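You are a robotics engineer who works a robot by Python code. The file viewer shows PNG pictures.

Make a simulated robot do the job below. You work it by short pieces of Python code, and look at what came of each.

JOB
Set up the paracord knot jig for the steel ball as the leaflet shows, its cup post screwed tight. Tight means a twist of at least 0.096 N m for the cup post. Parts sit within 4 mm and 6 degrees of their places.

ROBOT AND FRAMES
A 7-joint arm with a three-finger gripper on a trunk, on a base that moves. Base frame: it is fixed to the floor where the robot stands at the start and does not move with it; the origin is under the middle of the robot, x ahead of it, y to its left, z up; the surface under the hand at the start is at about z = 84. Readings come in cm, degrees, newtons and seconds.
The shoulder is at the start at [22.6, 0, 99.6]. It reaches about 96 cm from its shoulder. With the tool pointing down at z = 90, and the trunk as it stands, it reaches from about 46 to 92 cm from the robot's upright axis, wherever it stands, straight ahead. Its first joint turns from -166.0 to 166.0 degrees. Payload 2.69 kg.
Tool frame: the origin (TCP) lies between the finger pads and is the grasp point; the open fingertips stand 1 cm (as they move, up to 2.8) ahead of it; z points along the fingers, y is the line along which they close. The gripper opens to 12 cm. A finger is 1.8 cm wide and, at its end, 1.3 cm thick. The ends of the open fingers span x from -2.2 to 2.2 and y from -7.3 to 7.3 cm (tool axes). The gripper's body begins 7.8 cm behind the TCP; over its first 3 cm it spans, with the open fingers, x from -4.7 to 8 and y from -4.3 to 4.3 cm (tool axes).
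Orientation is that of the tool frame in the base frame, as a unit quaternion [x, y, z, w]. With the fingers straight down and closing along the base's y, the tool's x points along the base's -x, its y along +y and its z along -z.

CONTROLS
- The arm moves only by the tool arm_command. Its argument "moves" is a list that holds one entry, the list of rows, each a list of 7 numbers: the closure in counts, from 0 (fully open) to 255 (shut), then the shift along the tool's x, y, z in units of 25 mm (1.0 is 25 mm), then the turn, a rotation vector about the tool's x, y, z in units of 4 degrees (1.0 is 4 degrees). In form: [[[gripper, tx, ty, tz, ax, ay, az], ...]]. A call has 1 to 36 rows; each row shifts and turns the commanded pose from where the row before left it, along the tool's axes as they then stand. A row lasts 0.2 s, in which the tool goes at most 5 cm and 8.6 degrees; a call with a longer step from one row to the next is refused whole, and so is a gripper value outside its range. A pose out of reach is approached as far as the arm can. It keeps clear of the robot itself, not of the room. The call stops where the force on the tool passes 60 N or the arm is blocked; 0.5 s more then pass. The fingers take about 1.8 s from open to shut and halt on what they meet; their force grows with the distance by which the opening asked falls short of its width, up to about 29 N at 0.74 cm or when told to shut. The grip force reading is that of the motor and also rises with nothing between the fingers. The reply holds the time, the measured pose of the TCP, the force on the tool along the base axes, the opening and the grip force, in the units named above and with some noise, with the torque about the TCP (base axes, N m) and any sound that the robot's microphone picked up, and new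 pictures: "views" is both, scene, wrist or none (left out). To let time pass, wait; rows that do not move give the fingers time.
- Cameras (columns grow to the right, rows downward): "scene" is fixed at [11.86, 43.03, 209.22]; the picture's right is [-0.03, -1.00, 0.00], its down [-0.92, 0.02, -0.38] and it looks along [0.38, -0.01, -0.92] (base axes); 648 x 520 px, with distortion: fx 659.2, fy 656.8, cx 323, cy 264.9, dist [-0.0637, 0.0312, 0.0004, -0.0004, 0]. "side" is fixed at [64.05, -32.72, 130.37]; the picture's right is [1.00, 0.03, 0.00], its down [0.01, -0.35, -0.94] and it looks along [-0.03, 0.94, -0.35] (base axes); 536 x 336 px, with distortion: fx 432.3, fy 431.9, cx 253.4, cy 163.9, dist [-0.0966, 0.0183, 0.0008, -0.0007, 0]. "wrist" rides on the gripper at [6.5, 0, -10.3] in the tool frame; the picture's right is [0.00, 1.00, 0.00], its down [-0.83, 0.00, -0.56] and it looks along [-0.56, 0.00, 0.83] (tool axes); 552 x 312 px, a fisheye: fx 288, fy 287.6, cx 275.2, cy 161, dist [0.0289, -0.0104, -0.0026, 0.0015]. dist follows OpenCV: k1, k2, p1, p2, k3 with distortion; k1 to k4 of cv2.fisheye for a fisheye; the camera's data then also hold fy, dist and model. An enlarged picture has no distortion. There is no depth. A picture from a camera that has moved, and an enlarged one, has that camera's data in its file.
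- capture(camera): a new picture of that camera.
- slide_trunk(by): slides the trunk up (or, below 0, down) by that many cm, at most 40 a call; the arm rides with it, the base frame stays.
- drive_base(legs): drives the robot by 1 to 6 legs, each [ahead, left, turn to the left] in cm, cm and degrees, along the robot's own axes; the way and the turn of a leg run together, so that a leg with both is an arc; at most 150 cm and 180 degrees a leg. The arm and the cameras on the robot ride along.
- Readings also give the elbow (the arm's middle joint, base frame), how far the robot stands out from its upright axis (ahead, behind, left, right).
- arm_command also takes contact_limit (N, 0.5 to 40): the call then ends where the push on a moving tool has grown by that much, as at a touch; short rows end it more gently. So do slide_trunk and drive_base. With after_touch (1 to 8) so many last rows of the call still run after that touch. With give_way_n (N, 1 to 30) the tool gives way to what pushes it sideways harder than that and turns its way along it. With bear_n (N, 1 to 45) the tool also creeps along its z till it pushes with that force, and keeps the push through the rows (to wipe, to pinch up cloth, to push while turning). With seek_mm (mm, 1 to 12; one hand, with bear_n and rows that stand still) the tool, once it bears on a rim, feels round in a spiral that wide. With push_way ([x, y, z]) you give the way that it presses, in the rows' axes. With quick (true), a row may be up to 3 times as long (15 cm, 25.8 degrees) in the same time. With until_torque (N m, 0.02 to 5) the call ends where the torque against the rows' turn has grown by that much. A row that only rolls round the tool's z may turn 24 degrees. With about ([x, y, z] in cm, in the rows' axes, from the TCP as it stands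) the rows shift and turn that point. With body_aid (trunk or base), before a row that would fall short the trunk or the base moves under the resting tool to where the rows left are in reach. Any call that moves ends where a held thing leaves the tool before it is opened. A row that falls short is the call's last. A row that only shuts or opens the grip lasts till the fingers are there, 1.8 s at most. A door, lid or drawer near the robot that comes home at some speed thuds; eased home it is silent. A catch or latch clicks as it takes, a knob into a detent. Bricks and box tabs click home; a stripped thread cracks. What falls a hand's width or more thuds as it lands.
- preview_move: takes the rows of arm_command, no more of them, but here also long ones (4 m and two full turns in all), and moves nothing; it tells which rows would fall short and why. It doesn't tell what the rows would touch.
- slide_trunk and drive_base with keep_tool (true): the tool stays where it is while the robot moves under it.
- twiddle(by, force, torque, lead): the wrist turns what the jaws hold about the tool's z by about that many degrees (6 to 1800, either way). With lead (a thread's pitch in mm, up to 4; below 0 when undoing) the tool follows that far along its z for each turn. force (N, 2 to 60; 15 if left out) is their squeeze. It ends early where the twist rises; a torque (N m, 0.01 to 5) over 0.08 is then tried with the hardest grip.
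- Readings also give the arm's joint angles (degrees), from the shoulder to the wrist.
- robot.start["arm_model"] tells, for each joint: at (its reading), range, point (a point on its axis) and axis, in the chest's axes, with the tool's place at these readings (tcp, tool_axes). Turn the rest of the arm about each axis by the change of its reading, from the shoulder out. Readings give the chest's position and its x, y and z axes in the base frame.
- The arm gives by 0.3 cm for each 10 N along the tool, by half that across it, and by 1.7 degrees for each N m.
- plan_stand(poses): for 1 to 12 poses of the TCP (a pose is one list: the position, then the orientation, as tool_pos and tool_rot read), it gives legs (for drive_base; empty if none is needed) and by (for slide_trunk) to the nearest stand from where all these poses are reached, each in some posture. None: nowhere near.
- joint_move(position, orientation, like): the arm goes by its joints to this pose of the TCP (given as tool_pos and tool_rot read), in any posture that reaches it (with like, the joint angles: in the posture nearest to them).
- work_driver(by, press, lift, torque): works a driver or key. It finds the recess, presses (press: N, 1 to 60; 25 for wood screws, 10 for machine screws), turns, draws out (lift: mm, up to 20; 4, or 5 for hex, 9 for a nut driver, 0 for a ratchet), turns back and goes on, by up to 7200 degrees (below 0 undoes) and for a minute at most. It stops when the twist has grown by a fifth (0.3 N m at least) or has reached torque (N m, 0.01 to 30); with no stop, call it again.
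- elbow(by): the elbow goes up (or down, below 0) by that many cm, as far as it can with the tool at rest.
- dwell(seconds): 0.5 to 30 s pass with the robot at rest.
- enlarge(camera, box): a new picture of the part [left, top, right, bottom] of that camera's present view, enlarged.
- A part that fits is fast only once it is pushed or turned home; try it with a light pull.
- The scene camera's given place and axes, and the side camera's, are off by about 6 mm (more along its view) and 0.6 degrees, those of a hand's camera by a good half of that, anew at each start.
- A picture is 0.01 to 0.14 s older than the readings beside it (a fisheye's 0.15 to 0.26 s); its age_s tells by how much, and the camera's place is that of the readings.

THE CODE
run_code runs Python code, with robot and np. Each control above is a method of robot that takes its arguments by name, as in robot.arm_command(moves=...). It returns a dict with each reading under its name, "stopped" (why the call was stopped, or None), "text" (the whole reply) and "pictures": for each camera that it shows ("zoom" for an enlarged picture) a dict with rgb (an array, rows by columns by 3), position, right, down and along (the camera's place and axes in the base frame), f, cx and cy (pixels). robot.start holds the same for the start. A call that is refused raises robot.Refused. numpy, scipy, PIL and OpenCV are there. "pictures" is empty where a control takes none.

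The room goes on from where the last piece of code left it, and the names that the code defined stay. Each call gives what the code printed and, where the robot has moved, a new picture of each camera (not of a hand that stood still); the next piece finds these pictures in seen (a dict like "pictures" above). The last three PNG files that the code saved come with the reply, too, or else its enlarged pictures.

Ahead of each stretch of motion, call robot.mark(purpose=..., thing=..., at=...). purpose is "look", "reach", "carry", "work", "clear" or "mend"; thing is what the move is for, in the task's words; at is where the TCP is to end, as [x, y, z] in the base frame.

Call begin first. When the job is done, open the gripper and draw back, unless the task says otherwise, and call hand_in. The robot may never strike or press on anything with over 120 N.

Request:
begin()

```text
The code runs in /workdir/runs/start0.
t: 0.0
tool_pos: [54.39, 17.95, 112.09]
tool_rot: [0.0, 1.0, 0.002, 0.0]
wrist_force: [0.3, 0.6, 0.0]
moment: [0.03, 0.01, 0.0]
finger_gap: 12.01
grip_force: 0.1
joint angles: [31.2, 118.0, -53.7, 100.7, -51.9, 115.2, -92.3]
elbow: [50.46, -13.34, 118.39]
trunk travel left (down, up): [-57.3, 4.1]
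robot x, y, heading: [-0.01, -0.1, -0.0]
stands out: [60.0, 30.6, 30.6, 30.6]
chest position: [12.7, 0.1, 99.59]
chest axes: [[1.0, 0.0, 0.0], [0.0, 1.0, 0.0], [0.0, 0.0, 1.0]]
at 0 s; pictures: scene, wrist, side
```

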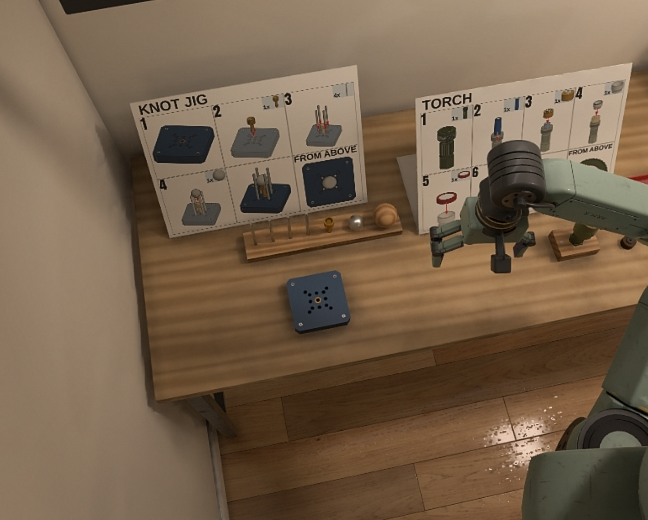

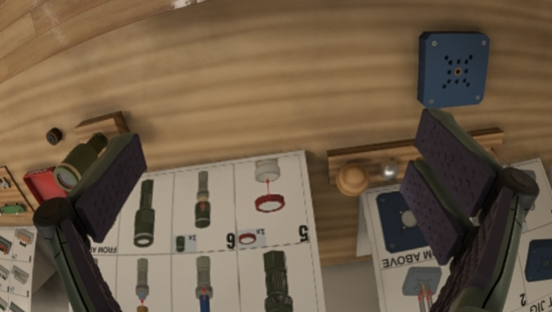

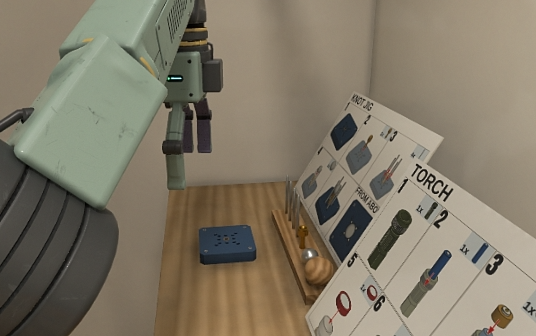

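```python
from PIL import Image
import cv2, json
def save(p,name):
    Image.fromarray(p['rgb']).save(name)
r=robot.enlarge(camera='scene',box=[125,60,375,245]); save(r['pictures']['zoom'],'a.png')
print({k:(v if k!='rgb' else v.shape) for k,v in r['pictures']['zoom'].items()})
r=robot.enlarge(camera='scene',box=[235,190,415,280]); save(r['pictures']['zoom'],'b.png')
r=robot.enlarge(camera='scene',box=[270,260,370,340]); save(r['pictures']['zoom'],'c.png')
print(robot.start.keys())
print(robot.start['arm_model'])
```

```text
{'position': array([ 11.86,  43.03, 209.22]), 'right': array([-0.0262, -0.9997,  0.    ]), 'down': array([-0.9232,  0.0242, -0.3836]), 'along': array([ 0.3835, -0.01  , -0.9235]), 'f': 1691.8, 'cx': 513.6, 'cy': 552.3, 'age_s': 0.084, 'rgb': (520, 648, 3)}
dict_keys(['stopped', 'text', 't', 'tool_pos', 'tool_rot', 'wrist_force', 'moment', 'finger_gap', 'grip_force', 'joint angles', 'elbow', 'trunk travel left (down, up)', 'robot x, y, heading', 'stands out', 'chest position', 'chest axes', 'pictures', 'arm_model'])
{'at': [31.16, 117.98, -53.72, 100.71, -51.95, 115.16, -92.3], 'range': [[-164.0, 164.0], [-66.0, 124.0], [-147.0, 147.0], [2.0, 147.0], [-164.0, 164.0], [-115.0, 115.0], [-172.0, 172.0]], 'point': [[10.0, 0.0, 10.0], [10.0, 0.0, 0.0], [18.16, -4.94, 5.07], [37.84, -13.51, 18.73], [40.99, -4.14, 25.61], [41.87, 17.99, 36.05], [41.88, 18.0, 29.05]], 'axis': [[0.0, 0.0, -1.0], [-0.5175, -0.8557, 0.0], [0.7557, -0.457, 0.4691], [-0.6298, -0.3107, 0.7119], [0.036, 0.9038, 0.4264], [-0.9992, 0.0402, -0.0007], [0.0007, 0.0012, -1.0]], 'slides': [False, False, False, False, False, False, False], 'tcp': [41.89, 18.02, 12.51], 'tool_axes': [[-1.0, 0.0, -0.0007], [0.0, 1.0, 0.0012], [0.0007, 0.0012, -1.0]]}
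at 0 s; pictures: a.png, b.png, c.png
```

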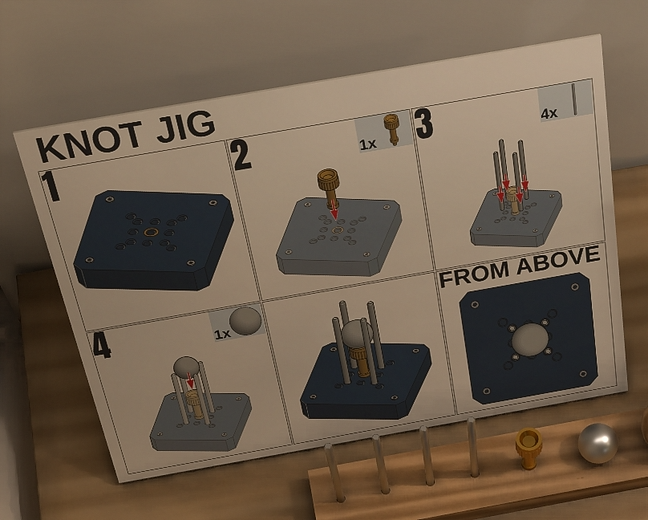

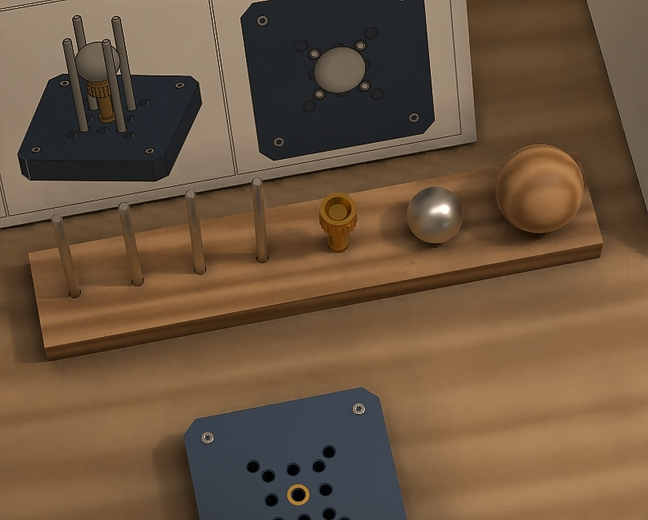

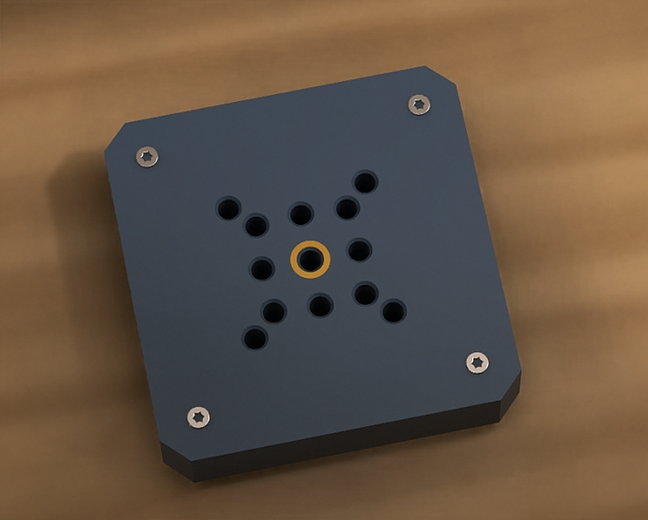

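```python
r=robot.enlarge(camera='scene',box=[295,148,365,213]); save(r['pictures']['zoom'],'a.png')
r=robot.enlarge(camera='scene',box=[230,155,300,220]); save(r['pictures']['zoom'],'b.png')
r=robot.enlarge(camera='scene',box=[285,85,360,155]); save(r['pictures']['zoom'],'c.png')
```

```text
at 0 s; pictures: a.png, b.png, c.png
```

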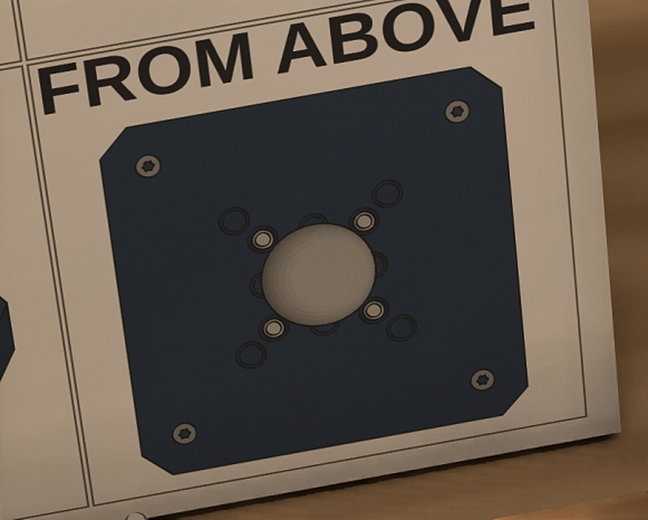

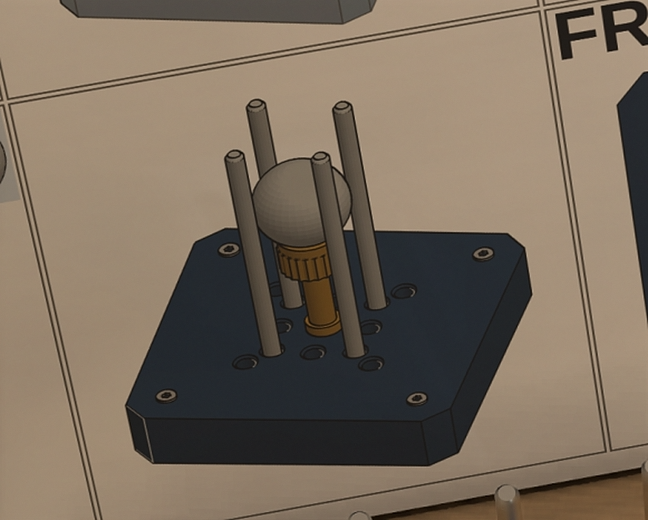

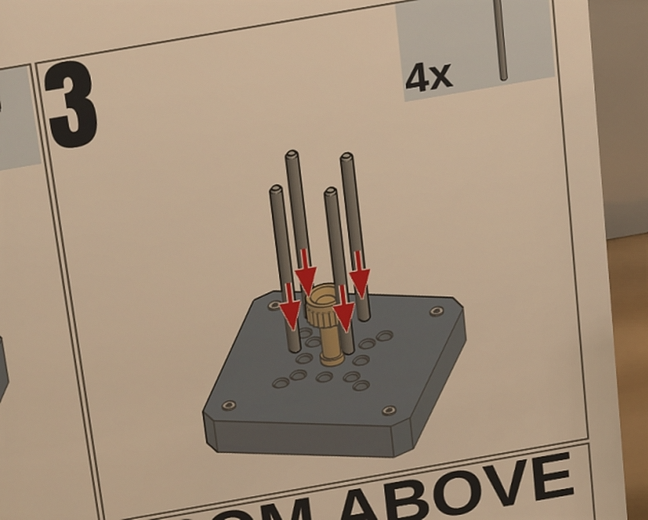

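```python
r=robot.enlarge(camera='scene',box=[215,90,295,165]); save(r['pictures']['zoom'],'a.png')
r=robot.enlarge(camera='side',box=[255,165,355,310]); save(r['pictures']['zoom'],'b.png')
r=robot.enlarge(camera='side',box=[185,215,275,275]); save(r['pictures']['zoom'],'c.png')
print({k:(v if k!='rgb' else v.shape) for k,v in r['pictures']['zoom'].items()})
for c in robot.start['pictures']:
    print(c,{k:(v if k!='rgb' else v.shape) for k,v in robot.start['pictures'][c].items()})
```

```text
{'position': array([ 64.05, -32.72, 130.37]), 'right': array([0.9994, 0.0338, 0.    ]), 'down': array([ 0.0117, -0.3453, -0.9384]), 'along': array([-0.0317,  0.9379, -0.3455]), 'f': 2357.2, 'cx': 396.5, 'cy': -279.4, 'age_s': 0.075, 'rgb': (332, 536, 3)}
scene {'position': array([ 11.86,  43.03, 209.22]), 'right': array([-0.0262, -0.9997,  0.    ]), 'down': array([-0.9232,  0.0242, -0.3836]), 'along': array([ 0.3835, -0.01  , -0.9235]), 'f': 659.2, 'cx': 323.0, 'cy': 264.9, 'fy': 656.8, 'dist': array([-0.0637,  0.0312,  0.0004, -0.0004,  0.    ]), 'model': 'radial', 'age_s': 0.084, 'rgb': (520, 648, 3)}
wrist {'position': array([ 48.  ,  17.98, 122.35]), 'right': array([-0.0041,  1.    ,  0.001 ]), 'down': array([0.8315, 0.0029, 0.5555]), 'along': array([ 0.5555,  0.0032, -0.8315]), 'f': 288.0, 'cx': 275.2, 'cy': 161.0, 'fy': 287.6, 'dist': array([ 0.0289, -0.0104, -0.0026,  0.0015]), 'model': 'fisheye', 'age_s': 0.173, 'rgb': (312, 552, 3)}
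side {'position': array([ 64.05, -32.72, 130.37]), 'right': array([0.9994, 0.0338, 0.    ]), 'down': array([ 0.0117, -0.3453, -0.9384]), 'along': array([-0.0317,  0.9379, -0.3455]), 'f': 432.3, 'cx': 253.4, 'cy': 163.9, 'fy': 431.9, 'dist': array([-0.0966,  0.0183,  0.0008, -0.0007,  0.    ]), 'model': 'radial', 'age_s': 0.075, 'rgb': (336, 536, 3)}
at 0 s; pictures: a.png, b.png, c.png
```

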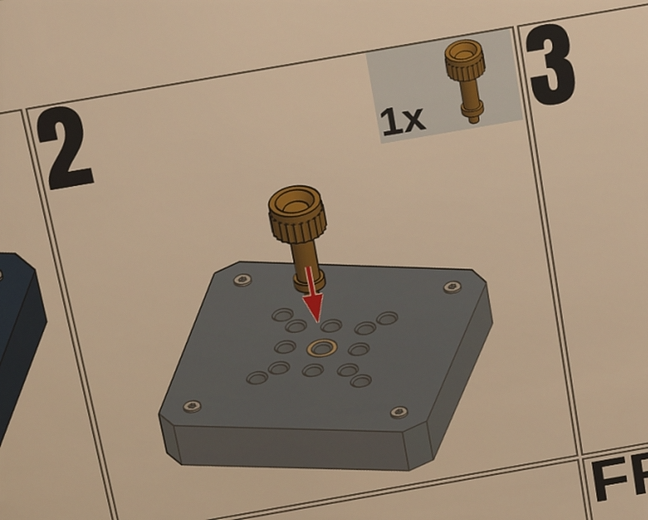

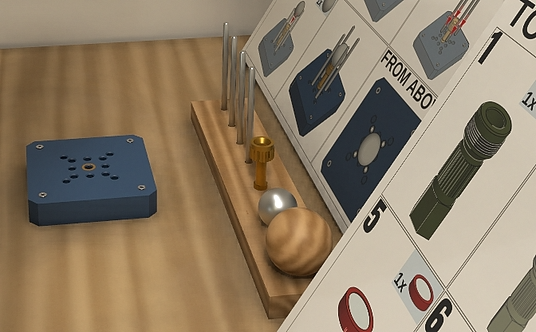

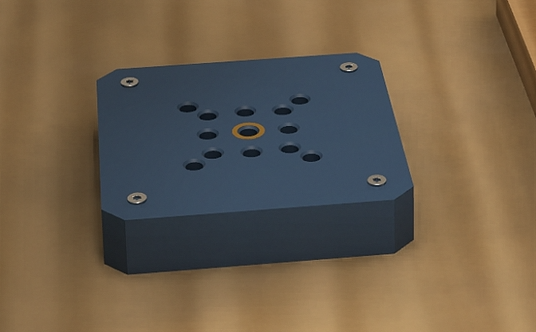

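```python
r=robot.enlarge(camera='scene',box=[420,190,550,290]); save(r['pictures']['zoom'],'a.png')
r=robot.enlarge(camera='side',box=[120,50,260,200]); save(r['pictures']['zoom'],'b.png')
r=robot.enlarge(camera='wrist',box=[310,10,552,312]); save(r['pictures']['zoom'],'c.png')
print({k:(v if k!='rgb' else v.shape) for k,v in r['pictures']['zoom'].items()})
print(r['text'])
```

```text
{'position': array([ 48.  ,  17.98, 122.35]), 'right': array([-0.0041,  1.    ,  0.001 ]), 'down': array([0.8315, 0.0029, 0.5555]), 'along': array([ 0.5555,  0.0032, -0.8315]), 'f': 310.9, 'cx': 4.3, 'cy': 275.8, 'age_s': 0.173, 'rgb': (552, 552, 3)}
1.08 times; it has an f, cx and cy of its own
at 0 s; pictures: a.png, b.png, c.png
```

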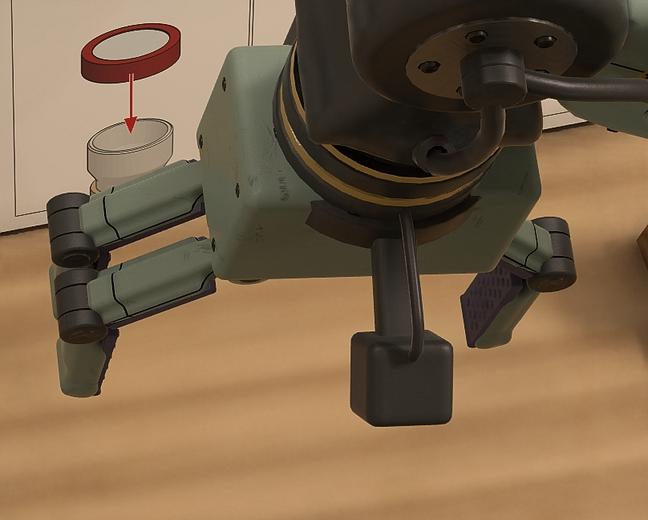

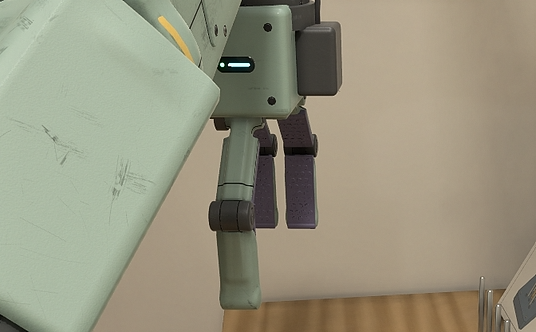

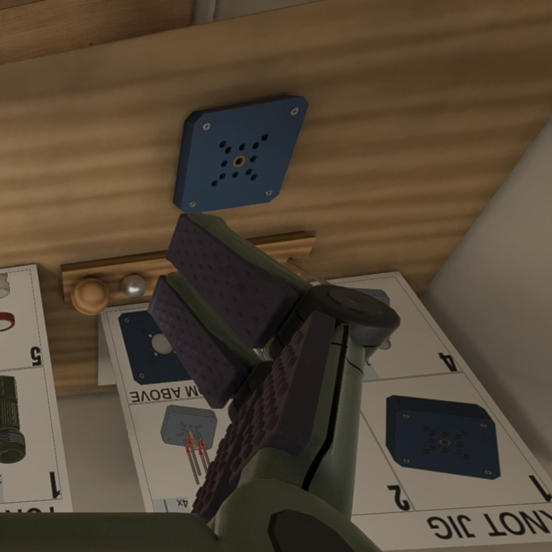

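```python
from scipy.spatial.transform import Rotation as R
from scipy.optimize import least_squares
Z={}
def zoom(cam,box,name=None,fn=None):
    r=robot.enlarge(camera=cam,box=[float(b) for b in box]); p=r['pictures']['zoom']
    if name: Z[name]=p
    if fn: save(p,fn)
    return p
def ray(p,u,v):
    if 'dist' in p:
        K=np.array([[p['f'],0,p['cx']],[0,p['fy'],p['cy']],[0,0,1]])
        pt=np.array([[[u,v]]],float)
        if p['model']=='fisheye': x,y=cv2.fisheye.undistortPoints(pt,K,np.array(p['dist'],float)).ravel()
        else: x,y=cv2.undistortPoints(pt,K,np.array(p['dist'],float)).ravel()
    else:
        x=(u-p['cx'])/p['f']; y=(v-p['cy'])/p.get('fy',p['f'])
    d=x*np.array(p['right'])+y*np.array(p['down'])+np.array(p['along'])
    return np.array(p['position'],float),d/np.linalg.norm(d)
def proj(p,X):
    X=np.array(X,float)-p['position']; c=np.array([X@p['right'],X@p['down'],X@p['along']])
    if 'dist' in p:
        K=np.array([[p['f'],0,p['cx']],[0,p['fy'],p['cy']],[0,0,1]])
        if p['model']=='fisheye': return cv2.fisheye.projectPoints(c.reshape(1,1,3),np.zeros(3),np.zeros(3),K,np.array(p['dist'],float))[0].ravel()
        return cv2.projectPoints(c.reshape(1,1,3),np.zeros(3),np.zeros(3),K,np.array(p['dist'],float))[0].ravel()
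    return np.array([p['cx']+p['f']*c[0]/c[2],p['cy']+p['f']*c[1]/c[2]])
def onz(p,u,v,z):
    o,d=ray(p,u,v); return o+d*(z-o[2])/d[2]
def tri(rays):
    A=np.zeros((3,3));b=np.zeros(3)
    for o,d in rays:
        M=np.eye(3)-np.outer(d,d);A+=M;b+=M@o
    X=np.linalg.solve(A,b)
    return X,[np.linalg.norm(np.cross(X-o,d)) for o,d in rays]
np.set_printoptions(precision=3,suppress=True)
zoom('scene',[240,200,320,264],'s_pins','a.png')
zoom('scene',[315,190,405,262],'s_post','b.png')
zoom('side',[265,168,325,252],'d_pins','c.png')
```

```text
at 0 s; pictures: a.png, b.png, c.png
```

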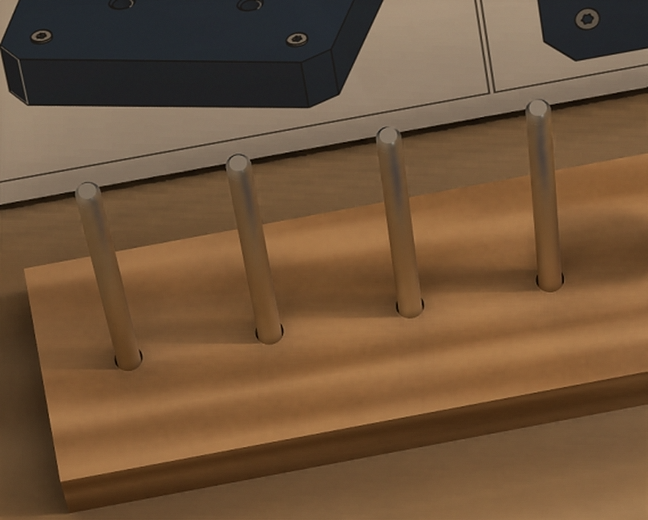

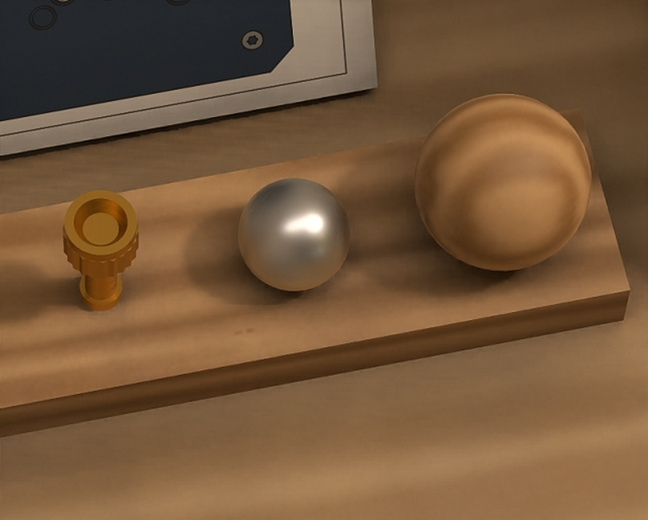

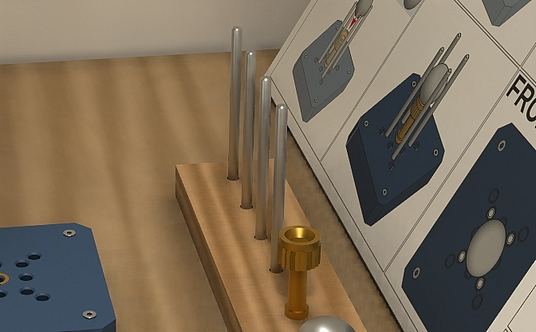

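```python
zoom('side',[270,218,350,272],'d_post','a.png')
zoom('side',[188,218,268,272],'d_base','b.png')
zoom('scene',[274,264,364,338],'s_base','c.png')
zoom('wrist',[410,20,500,115],'w0_base')
zoom('wrist',[325,145,415,205],'w0_ball')
for k in Z: print(k,Z[k]['rgb'].shape,Z[k]['f'],Z[k]['cx'],Z[k]['cy'])
```

```text
s_pins (520, 648, 3) 5325.5 672.0 527.1
s_post (520, 648, 3) 4729.6 58.0 540.2
d_pins (332, 536, 3) 1695.2 103.7 -16.4
d_post (332, 536, 3) 2599.4 -75.8 -325.9
d_base (332, 536, 3) 2616.5 422.9 -328.1
s_base (520, 648, 3) 4606.2 351.9 6.4
w0_base (552, 552, 3) 957.8 -485.5 684.4
w0_ball (552, 552, 3) 1562.0 -273.0 192.8
at 0 s; pictures: a.png, b.png, c.png
```

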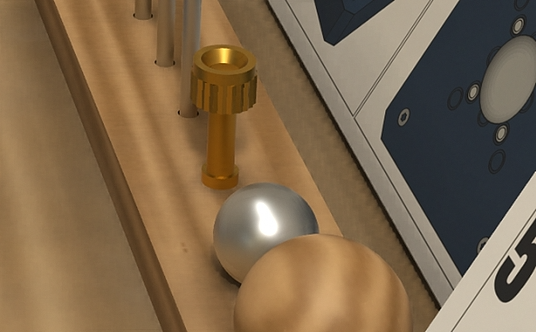

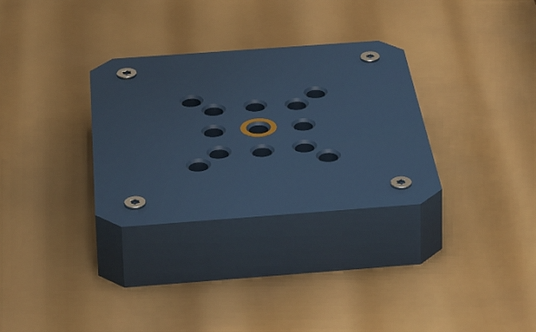

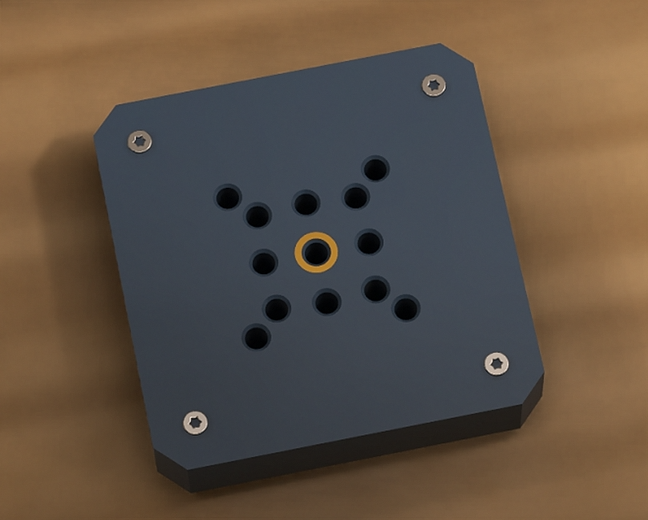

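```python
save(Z['w0_base'],'a.png');save(Z['w0_ball'],'b.png')
obs={
'ctr':[('s_base',316,252.3),('d_base',258.5,127.5)],
'scrFL':[('s_base',139.7,141.5),('d_base',370,56.5)],   # far(+x), left(+y)
'scrFR':[('s_base',433.5,85),('d_base',401,182)],
'scrNL':[('s_base',195,422.5),('d_base',126.3,72.5)],
'scrNR':[('s_base',496.5,363.5),('d_base',134.5,201.8)],
'post':[('s_post',100.7,223),('d_post',224,58)],
'ball':[('s_post',294.5,234.5),('d_post',266,235.5)],
'p1t':[('s_pins',87.5,190),('d_pins',237,28)],
'p2t':[('s_pins',238,162),('d_pins',250.7,52)],
'p3t':[('s_pins',388.3,134.5),('d_pins',266.5,78)],
'p4t':[('s_pins',538,107),('d_pins',282,105.5)],
'p1b':[('s_pins',128.5,357.5),('d_pins',233,178)],
'p2b':[('s_pins',269.5,331),('d_pins',246.7,206)],
'p3b':[('s_pins',410,305),('d_pins',260.5,237)],
'p4b':[('s_pins',550,279),('d_pins',276.5,270)],
}
P={}
for k,o in obs.items():
    P[k],e=tri([ray(Z[n],u,v) for n,u,v in o]); print(k,P[k],np.round(e,2))
```

```text
ctr [55.76  42.999 86.211] [0.32 0.32]
scrFL [59.216 47.943 86.238] [0.29 0.29]
scrFR [60.66  39.492 86.383] [0.28 0.28]
scrNL [50.843 46.508 86.227] [0.35 0.35]
scrNR [52.301 38.044 86.355] [0.34 0.34]
post [70.888 40.327 90.581] [0.18 0.18]
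ball [71.833 34.73  87.662] [0.19 0.19]
p1t [68.395 55.501 95.249] [0.14 0.14]
p2t [69.001 51.915 95.301] [0.13 0.13]
p3t [69.637 48.327 95.332] [0.14 0.14]
p4t [70.22  44.734 95.411] [0.12 0.12]
p1b [68.336 55.425 85.92 ] [0.23 0.23]
p2b [68.955 51.839 85.998] [0.24 0.24]
p3b [69.551 48.251 86.035] [0.21 0.21]
p4b [70.178 44.67  86.079] [0.22 0.22]
at 0 s; pictures: a.png, b.png
```

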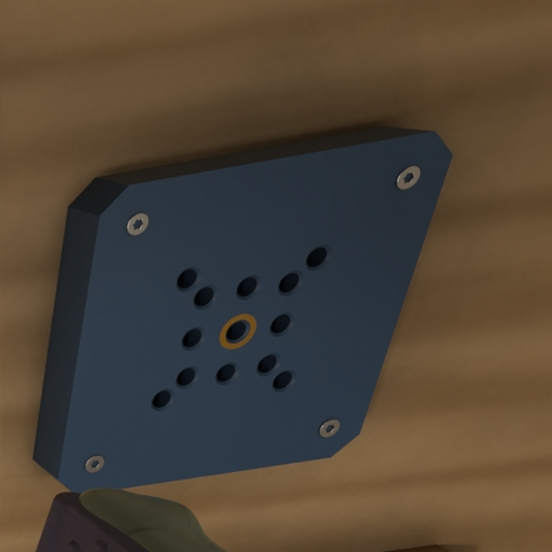

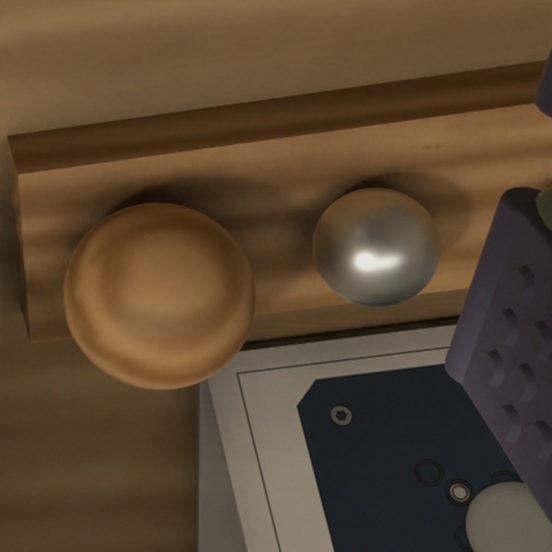

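```python
S0=robot.start['pictures']
for n,a,b in [('TL',(130,102),(353,91)),('TR',(358,66),(443,138)),('torchTL',(416,97),(410,158))]:
    print(n,tri([ray(S0['scene'],*a),ray(S0['side'],*b)]))
for n,a in [('BL',(170,237)),('BR',(367,204)),('tBL',(418,234)),('table NL',(155,400)),('table N',(630,303)),('table FL',(134,160))]:
    print(n,onz(S0['scene'],*a,84))
zoom('side',[170,105,230,160],'d_fing','a.png')
zoom('scene',[422,215,482,272],'s_fing','b.png')
zoom('wrist',[380,90,552,290],'w_fing','c.png')
def Rdown(az):  # az: azimuth of tool x, degrees
    a=np.radians(az); x=np.array([np.cos(a),np.sin(a),0]); z=np.array([0,0,-1.]); return R.from_matrix(np.c_[x,np.cross(z,x),z])
q=list(Rdown(99.7).as_quat())
poses=[[70.9,40.3,92]+q,[70.9,40.3,103]+q,[68.4,55.5,96]+q,[68.4,55.5,101]+q,[55.8,43,92]+q,[55.8,43,105]+q,[71.8,34.7,89.5]+q]
print(robot.plan_stand(poses=[[float(v) for v in p] for p in poses])['text'])
for i in range(3):
    r=robot.capture(camera='wrist'); print(r.keys(), r['pictures']['wrist']['position'],r['pictures']['wrist']['along'])
```

```text
TL (array([ 85.841,  76.336, 110.376]), [np.float64(0.28302125496818), np.float64(0.28302125496818353)])
TR (array([ 92.758,  34.403, 110.622]), [np.float64(0.15358579599035269), np.float64(0.15358579599036742)])
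torchTL (array([ 84.596,  24.309, 110.906]), [np.float64(0.6572465468770313), np.float64(0.6572465468770383)])
BL [71.074 73.64  84.   ]
BR [77.783 31.883 84.   ]
tBL [70.393 21.531 84.   ]
table NL [36.73  74.411 84.   ]
table N [ 53.814 -20.565  84.   ]
table FL [90.249 82.923 84.   ]
legs: [[15.0, 15.0, 0.0]]
by: 0.0
dict_keys(['stopped', 'text', 'taken', 'pictures']) [ 48.    17.98 122.35] [ 0.555  0.003 -0.832]
dict_keys(['stopped', 'text', 'taken', 'pictures']) [ 48.    17.98 122.35] [ 0.555  0.003 -0.832]
dict_keys(['stopped', 'text', 'taken', 'pictures']) [ 48.    17.98 122.35] [ 0.555  0.003 -0.832]
at 0 s; pictures: scene, wrist, side, a.png, b.png, c.png
```

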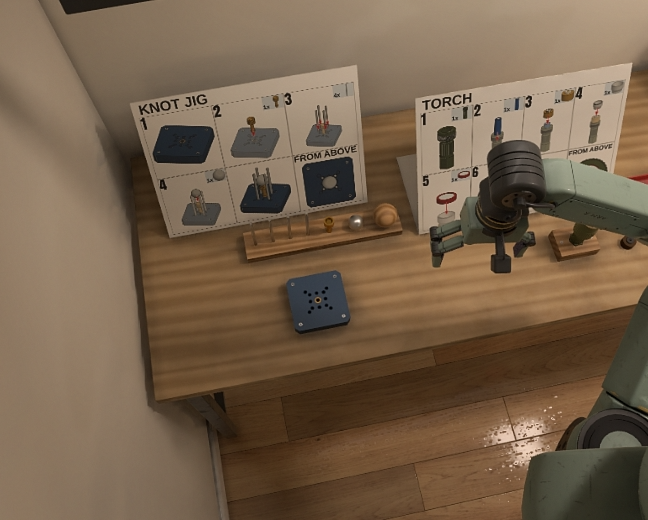

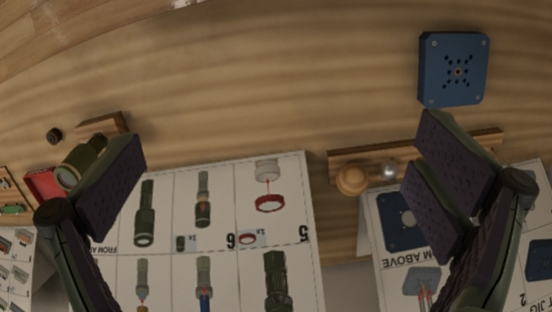

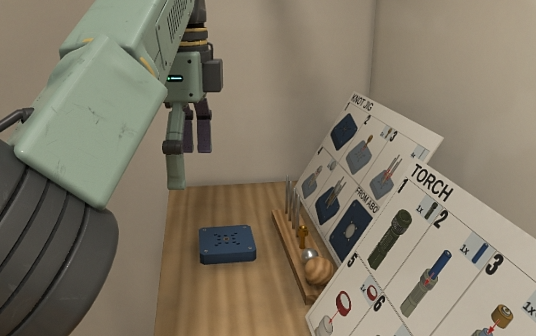

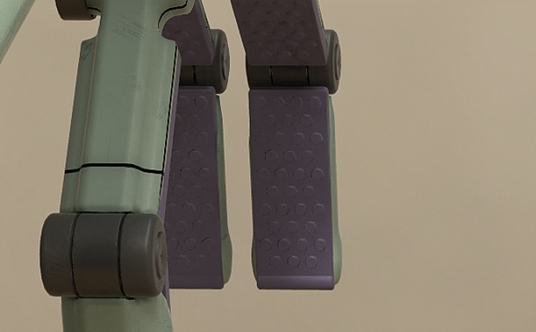

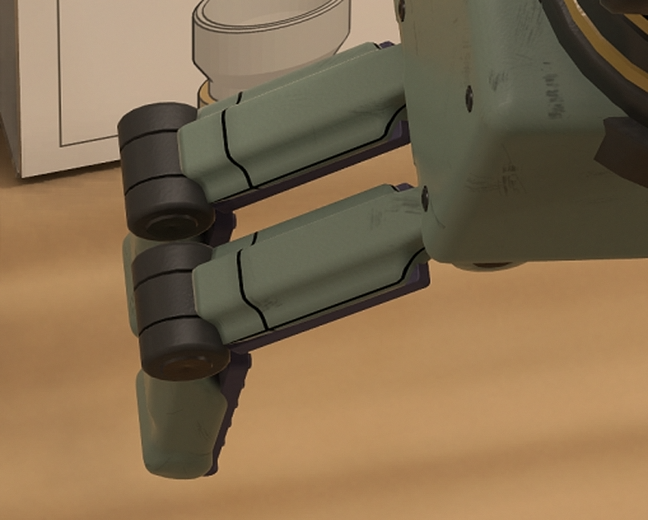

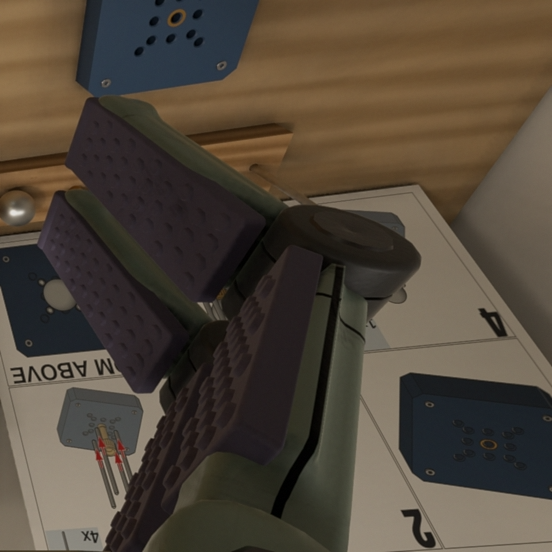

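```python
AM=robot.start['arm_model']
def fk(q):
    Rm=np.eye(3);t=np.zeros(3);pts=[]
    for i in range(7):
        p=np.array(AM['point'][i]);a=np.array(AM['axis'][i]);a=a/np.linalg.norm(a)
        pts.append(Rm@p+t)
        Ri=R.from_rotvec(a*np.radians(q[i]-AM['at'][i])).as_matrix()
        t=Rm@(p-Ri@p)+t;Rm=Rm@Ri
    return Rm@np.array(AM['tcp'])+t,Rm@np.array(AM['tool_axes']).T,pts
lo,hi=np.array(AM['range']).T
def ik(pos,rot,q0,chest):
    q0=np.clip(q0,lo+.01,hi-.01)
    def f(q):
        p,M,_=fk(q); return np.r_[p+chest-pos,20*(R.from_matrix(M)*rot.inv()).as_rotvec(),0.002*(q-q0)]
    s=least_squares(f,q0,bounds=(lo,hi)); return s.x,np.linalg.norm(s.fun[:6]),fk(s.x)[2][3]+chest
for d in [(10,18),(8,14)]:
    ch=np.array([12.6+d[0],d[1],99.6]);qq=np.array(AM['at'])
    print(d,robot.plan_stand(poses=[[float(v) for v in np.r_[np.array(p[:3])-[d[0],d[1],0],p[3:]]] for p in poses])['text'])
    for p in poses:
        qq,e,el=ik(np.array(p[:3]),Rdown(99.7),qq,ch);print(p[:3],np.round(qq),round(e,3),np.round(el))
for uv in [(213,430),(226,515)]: print(onz(S0['scene'],*uv,0))
```

```text
(10, 18) legs: []
by: 0.0
[70.9, 40.3, 92] [ 30. 116. -83. 110. -63.  87. -18.] 0.001 [ 62.   5. 116.]
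[70.9, 40.3, 103] [ 29. 122. -74. 100. -55.  98. -22.] 0.0 [ 60.   6. 120.]
[68.4, 55.5, 96] [  3. 118. -87.  91. -62.  92. -11.] 0.0 [ 64.  20. 117.]
[68.4, 55.5, 101] [  2. 121. -85.  86. -59.  97. -13.] 0.0 [ 63.  20. 118.]
[55.8, 43, 92] [ 25. 117. -74. 128. -59.  85.   6.] 0.001 [ 63.   7. 117.]
[55.8, 43, 105] [ 26. 123. -60. 115. -47.  99.   2.] 0.0 [ 60.   8. 121.]
[71.8, 34.7, 89.5] [ 38. 108. -80. 115. -70.  91. -21.] 0.0 [ 62.  -0. 111.]
(8, 14) legs: [[7.5, 0.0, 0.0]]
by: 0.0
[70.9, 40.3, 92] [ 22. 114. -85. 102. -66.  90. -18.] 0.001 [ 62.   5. 114.]
[70.9, 40.3, 103] [ 20. 120. -77.  92. -59. 100. -22.] 0.0 [ 61.   7. 119.]
[68.4, 55.5, 96] [ -4. 115. -89.  80. -66.  95. -13.] 0.0 [ 63.  20. 115.]
[68.4, 55.5, 101] [ -6. 118. -87.  75. -63. 100. -16.] 0.0 [ 62.  21. 117.]
[55.8, 43, 92] [ 18. 115. -77. 121. -62.  87.   6.] 0.001 [ 62.   7. 115.]
[55.8, 43, 105] [ 18. 122. -65. 108. -51. 100.   2.] 0.0 [ 60.   8. 120.]
[71.8, 34.7, 89.5] [ 30. 107. -82. 108. -71.  92. -20.] 0.0 [ 62.  -0. 111.]
[43.566 76.61   0.   ]
[18.218 71.894  0.   ]
at 0 s; pictures: scene, wrist, side
```

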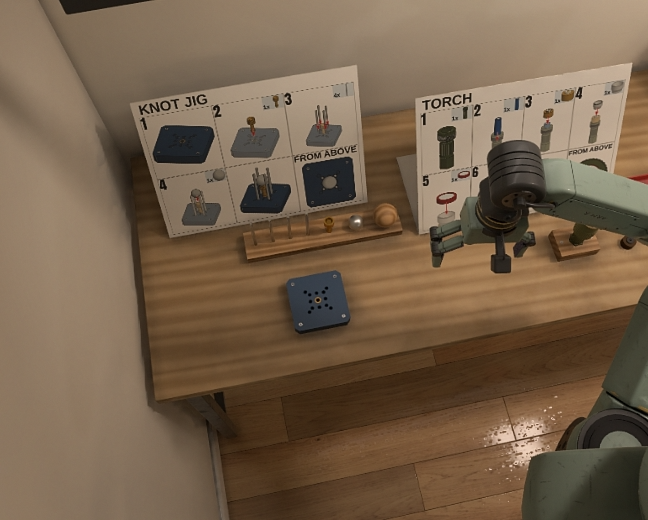

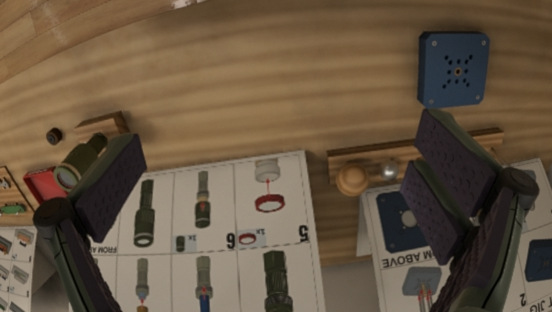

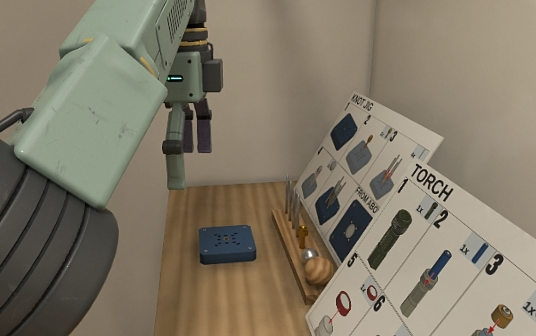

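```python
for d in [(5,26),(6,26),(7,27)]:
    ch=np.array([12.6+d[0],d[1],99.6]);qq=np.array(AM['at'])
    print(d,robot.plan_stand(poses=[[float(v) for v in np.r_[np.array(p[:3])-[d[0],d[1],0],p[3:]]] for p in poses])['text'])
    for p in poses:
        qq,e,el=ik(np.array(p[:3]),Rdown(99.7),qq,ch)
        o=S0['side']['position'];dd=np.r_[p[:2],86]-o;dd/=np.linalg.norm(dd)
        print(p[:3],np.round(qq),round(e,3),np.round(el),round(np.linalg.norm(np.cross(el-o,dd)),1))
```

```text
(5, 26) legs: []
by: 0.0
[70.9, 40.3, 92] [ 39. 112. -81. 107. -67.  91. -30.] 0.001 [ 56.   8. 113.] 13.5
[70.9, 40.3, 103] [ 38. 119. -73.  97. -59. 101. -33.] 0.0 [ 54.   9. 118.] 17.3
[68.4, 55.5, 96] [ 16. 116. -84.  94. -64.  94. -19.] 0.0 [ 60.  21. 116.] 12.8
[68.4, 55.5, 101] [ 15. 119. -81.  89. -61.  98. -21.] 0.0 [ 59.  21. 118.] 15.1
[55.8, 43, 92] [ 41. 112. -71. 130. -61.  90.  -7.] 0.001 [ 55.   7. 114.] 8.1
[55.8, 43, 105] [ 41. 119. -57. 117. -49. 102. -10.] 0.0 [ 53.   8. 119.] 12.9
[71.8, 34.7, 89.5] [ 46. 105. -80. 110. -73.  94. -34.] 0.0 [ 54.   3. 109.] 14.1
(6, 26) legs: []
by: 0.0
[70.9, 40.3, 92] [ 40. 112. -81. 109. -66.  91. -29.] 0.001 [ 56.   7. 114.] 13.0
[70.9, 40.3, 103] [ 39. 119. -72.  99. -58. 101. -32.] 0.0 [ 55.   9. 118.] 16.9
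[68.4, 55.5, 96] [ 16. 117. -84.  96. -63.  93. -18.] 0.0 [ 60.  20. 116.] 12.7
[68.4, 55.5, 101] [ 15. 120. -81.  91. -60.  98. -20.] 0.0 [ 59.  21. 118.] 14.9
[55.8, 43, 92] [ 41. 113. -70. 132. -60.  89.  -5.] 0.001 [ 55.   7. 115.] 7.9
[55.8, 43, 105] [ 41. 119. -56. 118. -48. 102.  -9.] 0.0 [ 54.   8. 119.] 12.7
[71.8, 34.7, 89.5] [ 47. 105. -79. 112. -72.  94. -33.] 0.0 [ 55.   3. 109.] 13.4
(7, 27) legs: []
by: 0.0
[70.9, 40.3, 92] [ 43. 113. -80. 112. -65.  90. -29.] 0.001 [ 56.   7. 114.] 13.1
[70.9, 40.3, 103] [ 42. 119. -71. 101. -57. 100. -32.] 0.0 [ 55.   9. 118.] 16.9
[68.4, 55.5, 96] [ 18. 117. -83.  99. -62.  92. -17.] 0.0 [ 61.  20. 117.] 12.8
[68.4, 55.5, 101] [ 18. 121. -80.  94. -59.  97. -19.] 0.0 [ 60.  21. 118.] 15.0
[55.8, 43, 92] [ 44. 113. -69. 134. -59.  88.  -5.] 0.001 [ 56.   7. 115.] 8.0
[55.8, 43, 105] [ 43. 119. -54. 120. -46. 102.  -9.] 0.0 [ 54.   8. 119.] 12.6
[71.8, 34.7, 89.5] [ 49. 105. -79. 114. -72.  94. -33.] 0.0 [ 55.   3. 109.] 13.3
at 0 s; pictures: scene, wrist, side
```

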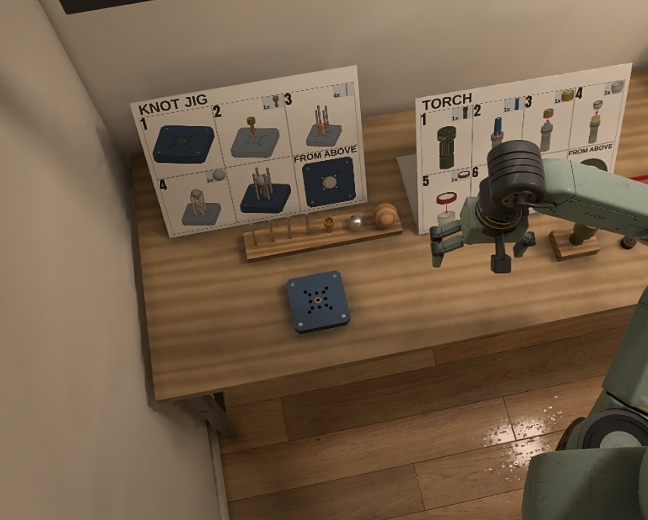

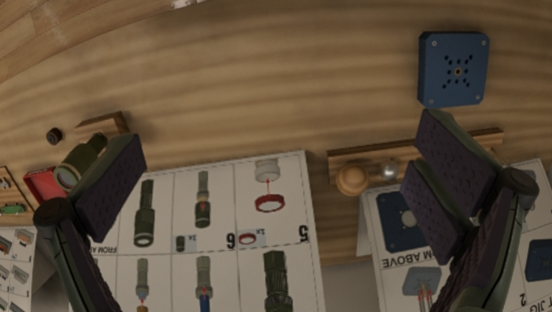

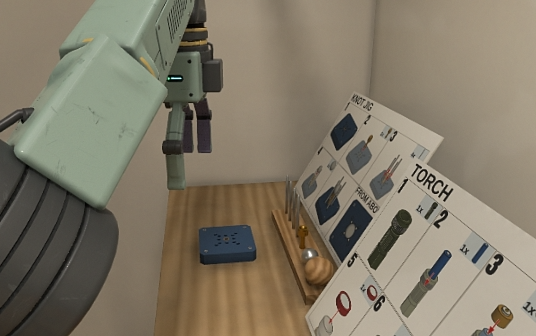

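```python
LOG=[]
def show(r):
    LOG.append(r)
    print(r['text'])
robot.mark(purpose='reach',thing='cup post',at=[59.4,44.0,112.1])
r=robot.drive_base(legs=[[5,26,0]]); show(r)
```

```text
t: 2.8
tool_pos: [59.6, 43.43, 112.12]
tool_rot: [0.0, 1.0, 0.002, 0.0]
wrist_force: [0.2, 0.0, -0.2]
moment: [-0.03, -0.03, 0.0]
finger_gap: 12.01
grip_force: 0.2
joint angles: [31.2, 118.0, -53.7, 100.7, -52.0, 115.2, -92.3]
elbow: [55.6, 11.88, 118.19]
trunk travel left (down, up): [-57.3, 4.1]
robot x, y, heading: [5.17, 25.28, -0.1]
stands out: [60.0, 30.6, 30.6, 30.6]
chest position: [17.6, 25.49, 99.53]
chest axes: [[1.0, -0.0014, -0.0001], [0.0014, 1.0, -0.0002], [0.0001, 0.0002, 1.0]]
at 3 s; pictures: scene, wrist, side
```

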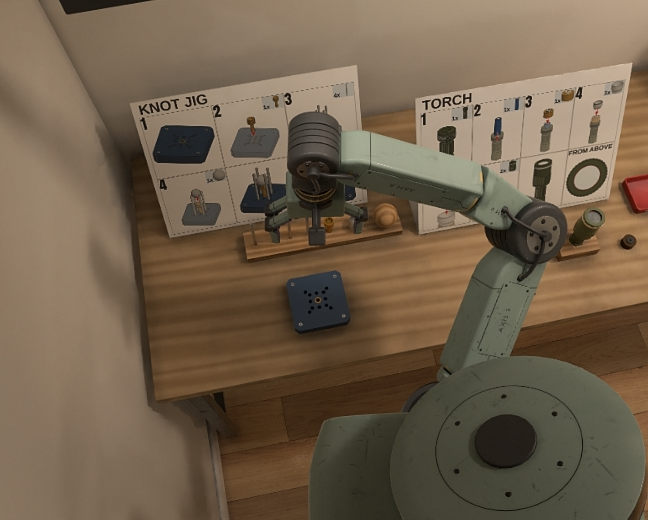

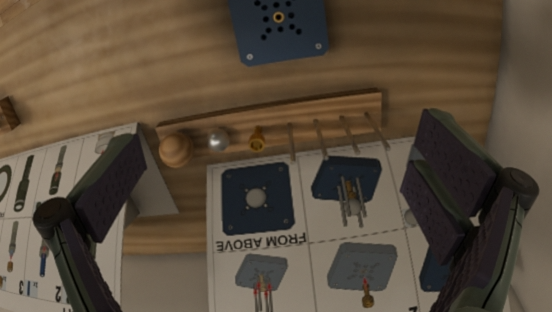

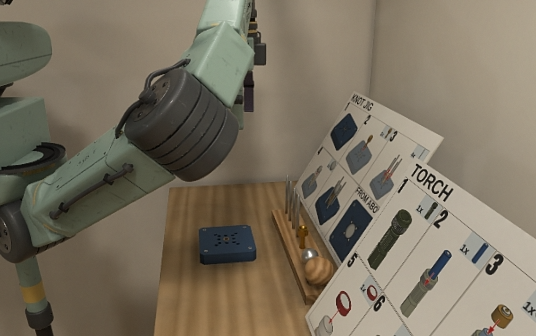

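```python
zoom('wrist',[225,0,335,75],'w1_base','a.png')
zoom('wrist',[200,105,305,175],'w1_post','b.png')
zoom('wrist',[280,85,395,175],'w1_pins','c.png')
zoom('wrist',[210,150,310,250],'w1_leaf')
for k in ['w1_base','w1_post','w1_pins']: print(k,{a:(v if a!='rgb' else v.shape) for a,v in Z[k].items()})
print(repr(r['tool_pos']),repr(r['tool_rot']))
```

```text
w1_base {'position': array([ 52.99,  43.39, 122.37]), 'right': array([-0.003,  1.   ,  0.001]), 'down': array([0.831, 0.002, 0.557]), 'along': array([ 0.557,  0.003, -0.831]), 'f': 1287.0, 'cx': 251.1, 'cy': 879.2, 'age_s': 0.17, 'rgb': (552, 552, 3)}
w1_post {'position': array([ 52.99,  43.39, 122.37]), 'right': array([-0.003,  1.   ,  0.001]), 'down': array([0.831, 0.002, 0.557]), 'along': array([ 0.557,  0.003, -0.831]), 'f': 1472.6, 'cx': 397.2, 'cy': 387.3, 'age_s': 0.17, 'rgb': (552, 552, 3)}
w1_pins {'position': array([ 52.99,  43.39, 122.37]), 'right': array([-0.003,  1.   ,  0.001]), 'down': array([0.831, 0.002, 0.557]), 'along': array([ 0.557,  0.003, -0.831]), 'f': 1273.7, 'cx': -21.3, 'cy': 425.2, 'age_s': 0.17, 'rgb': (552, 552, 3)}
[59.6, 43.43, 112.12] [0.0, 1.0, 0.002, 0.0]
at 3 s; pictures: a.png, b.png, c.png
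```

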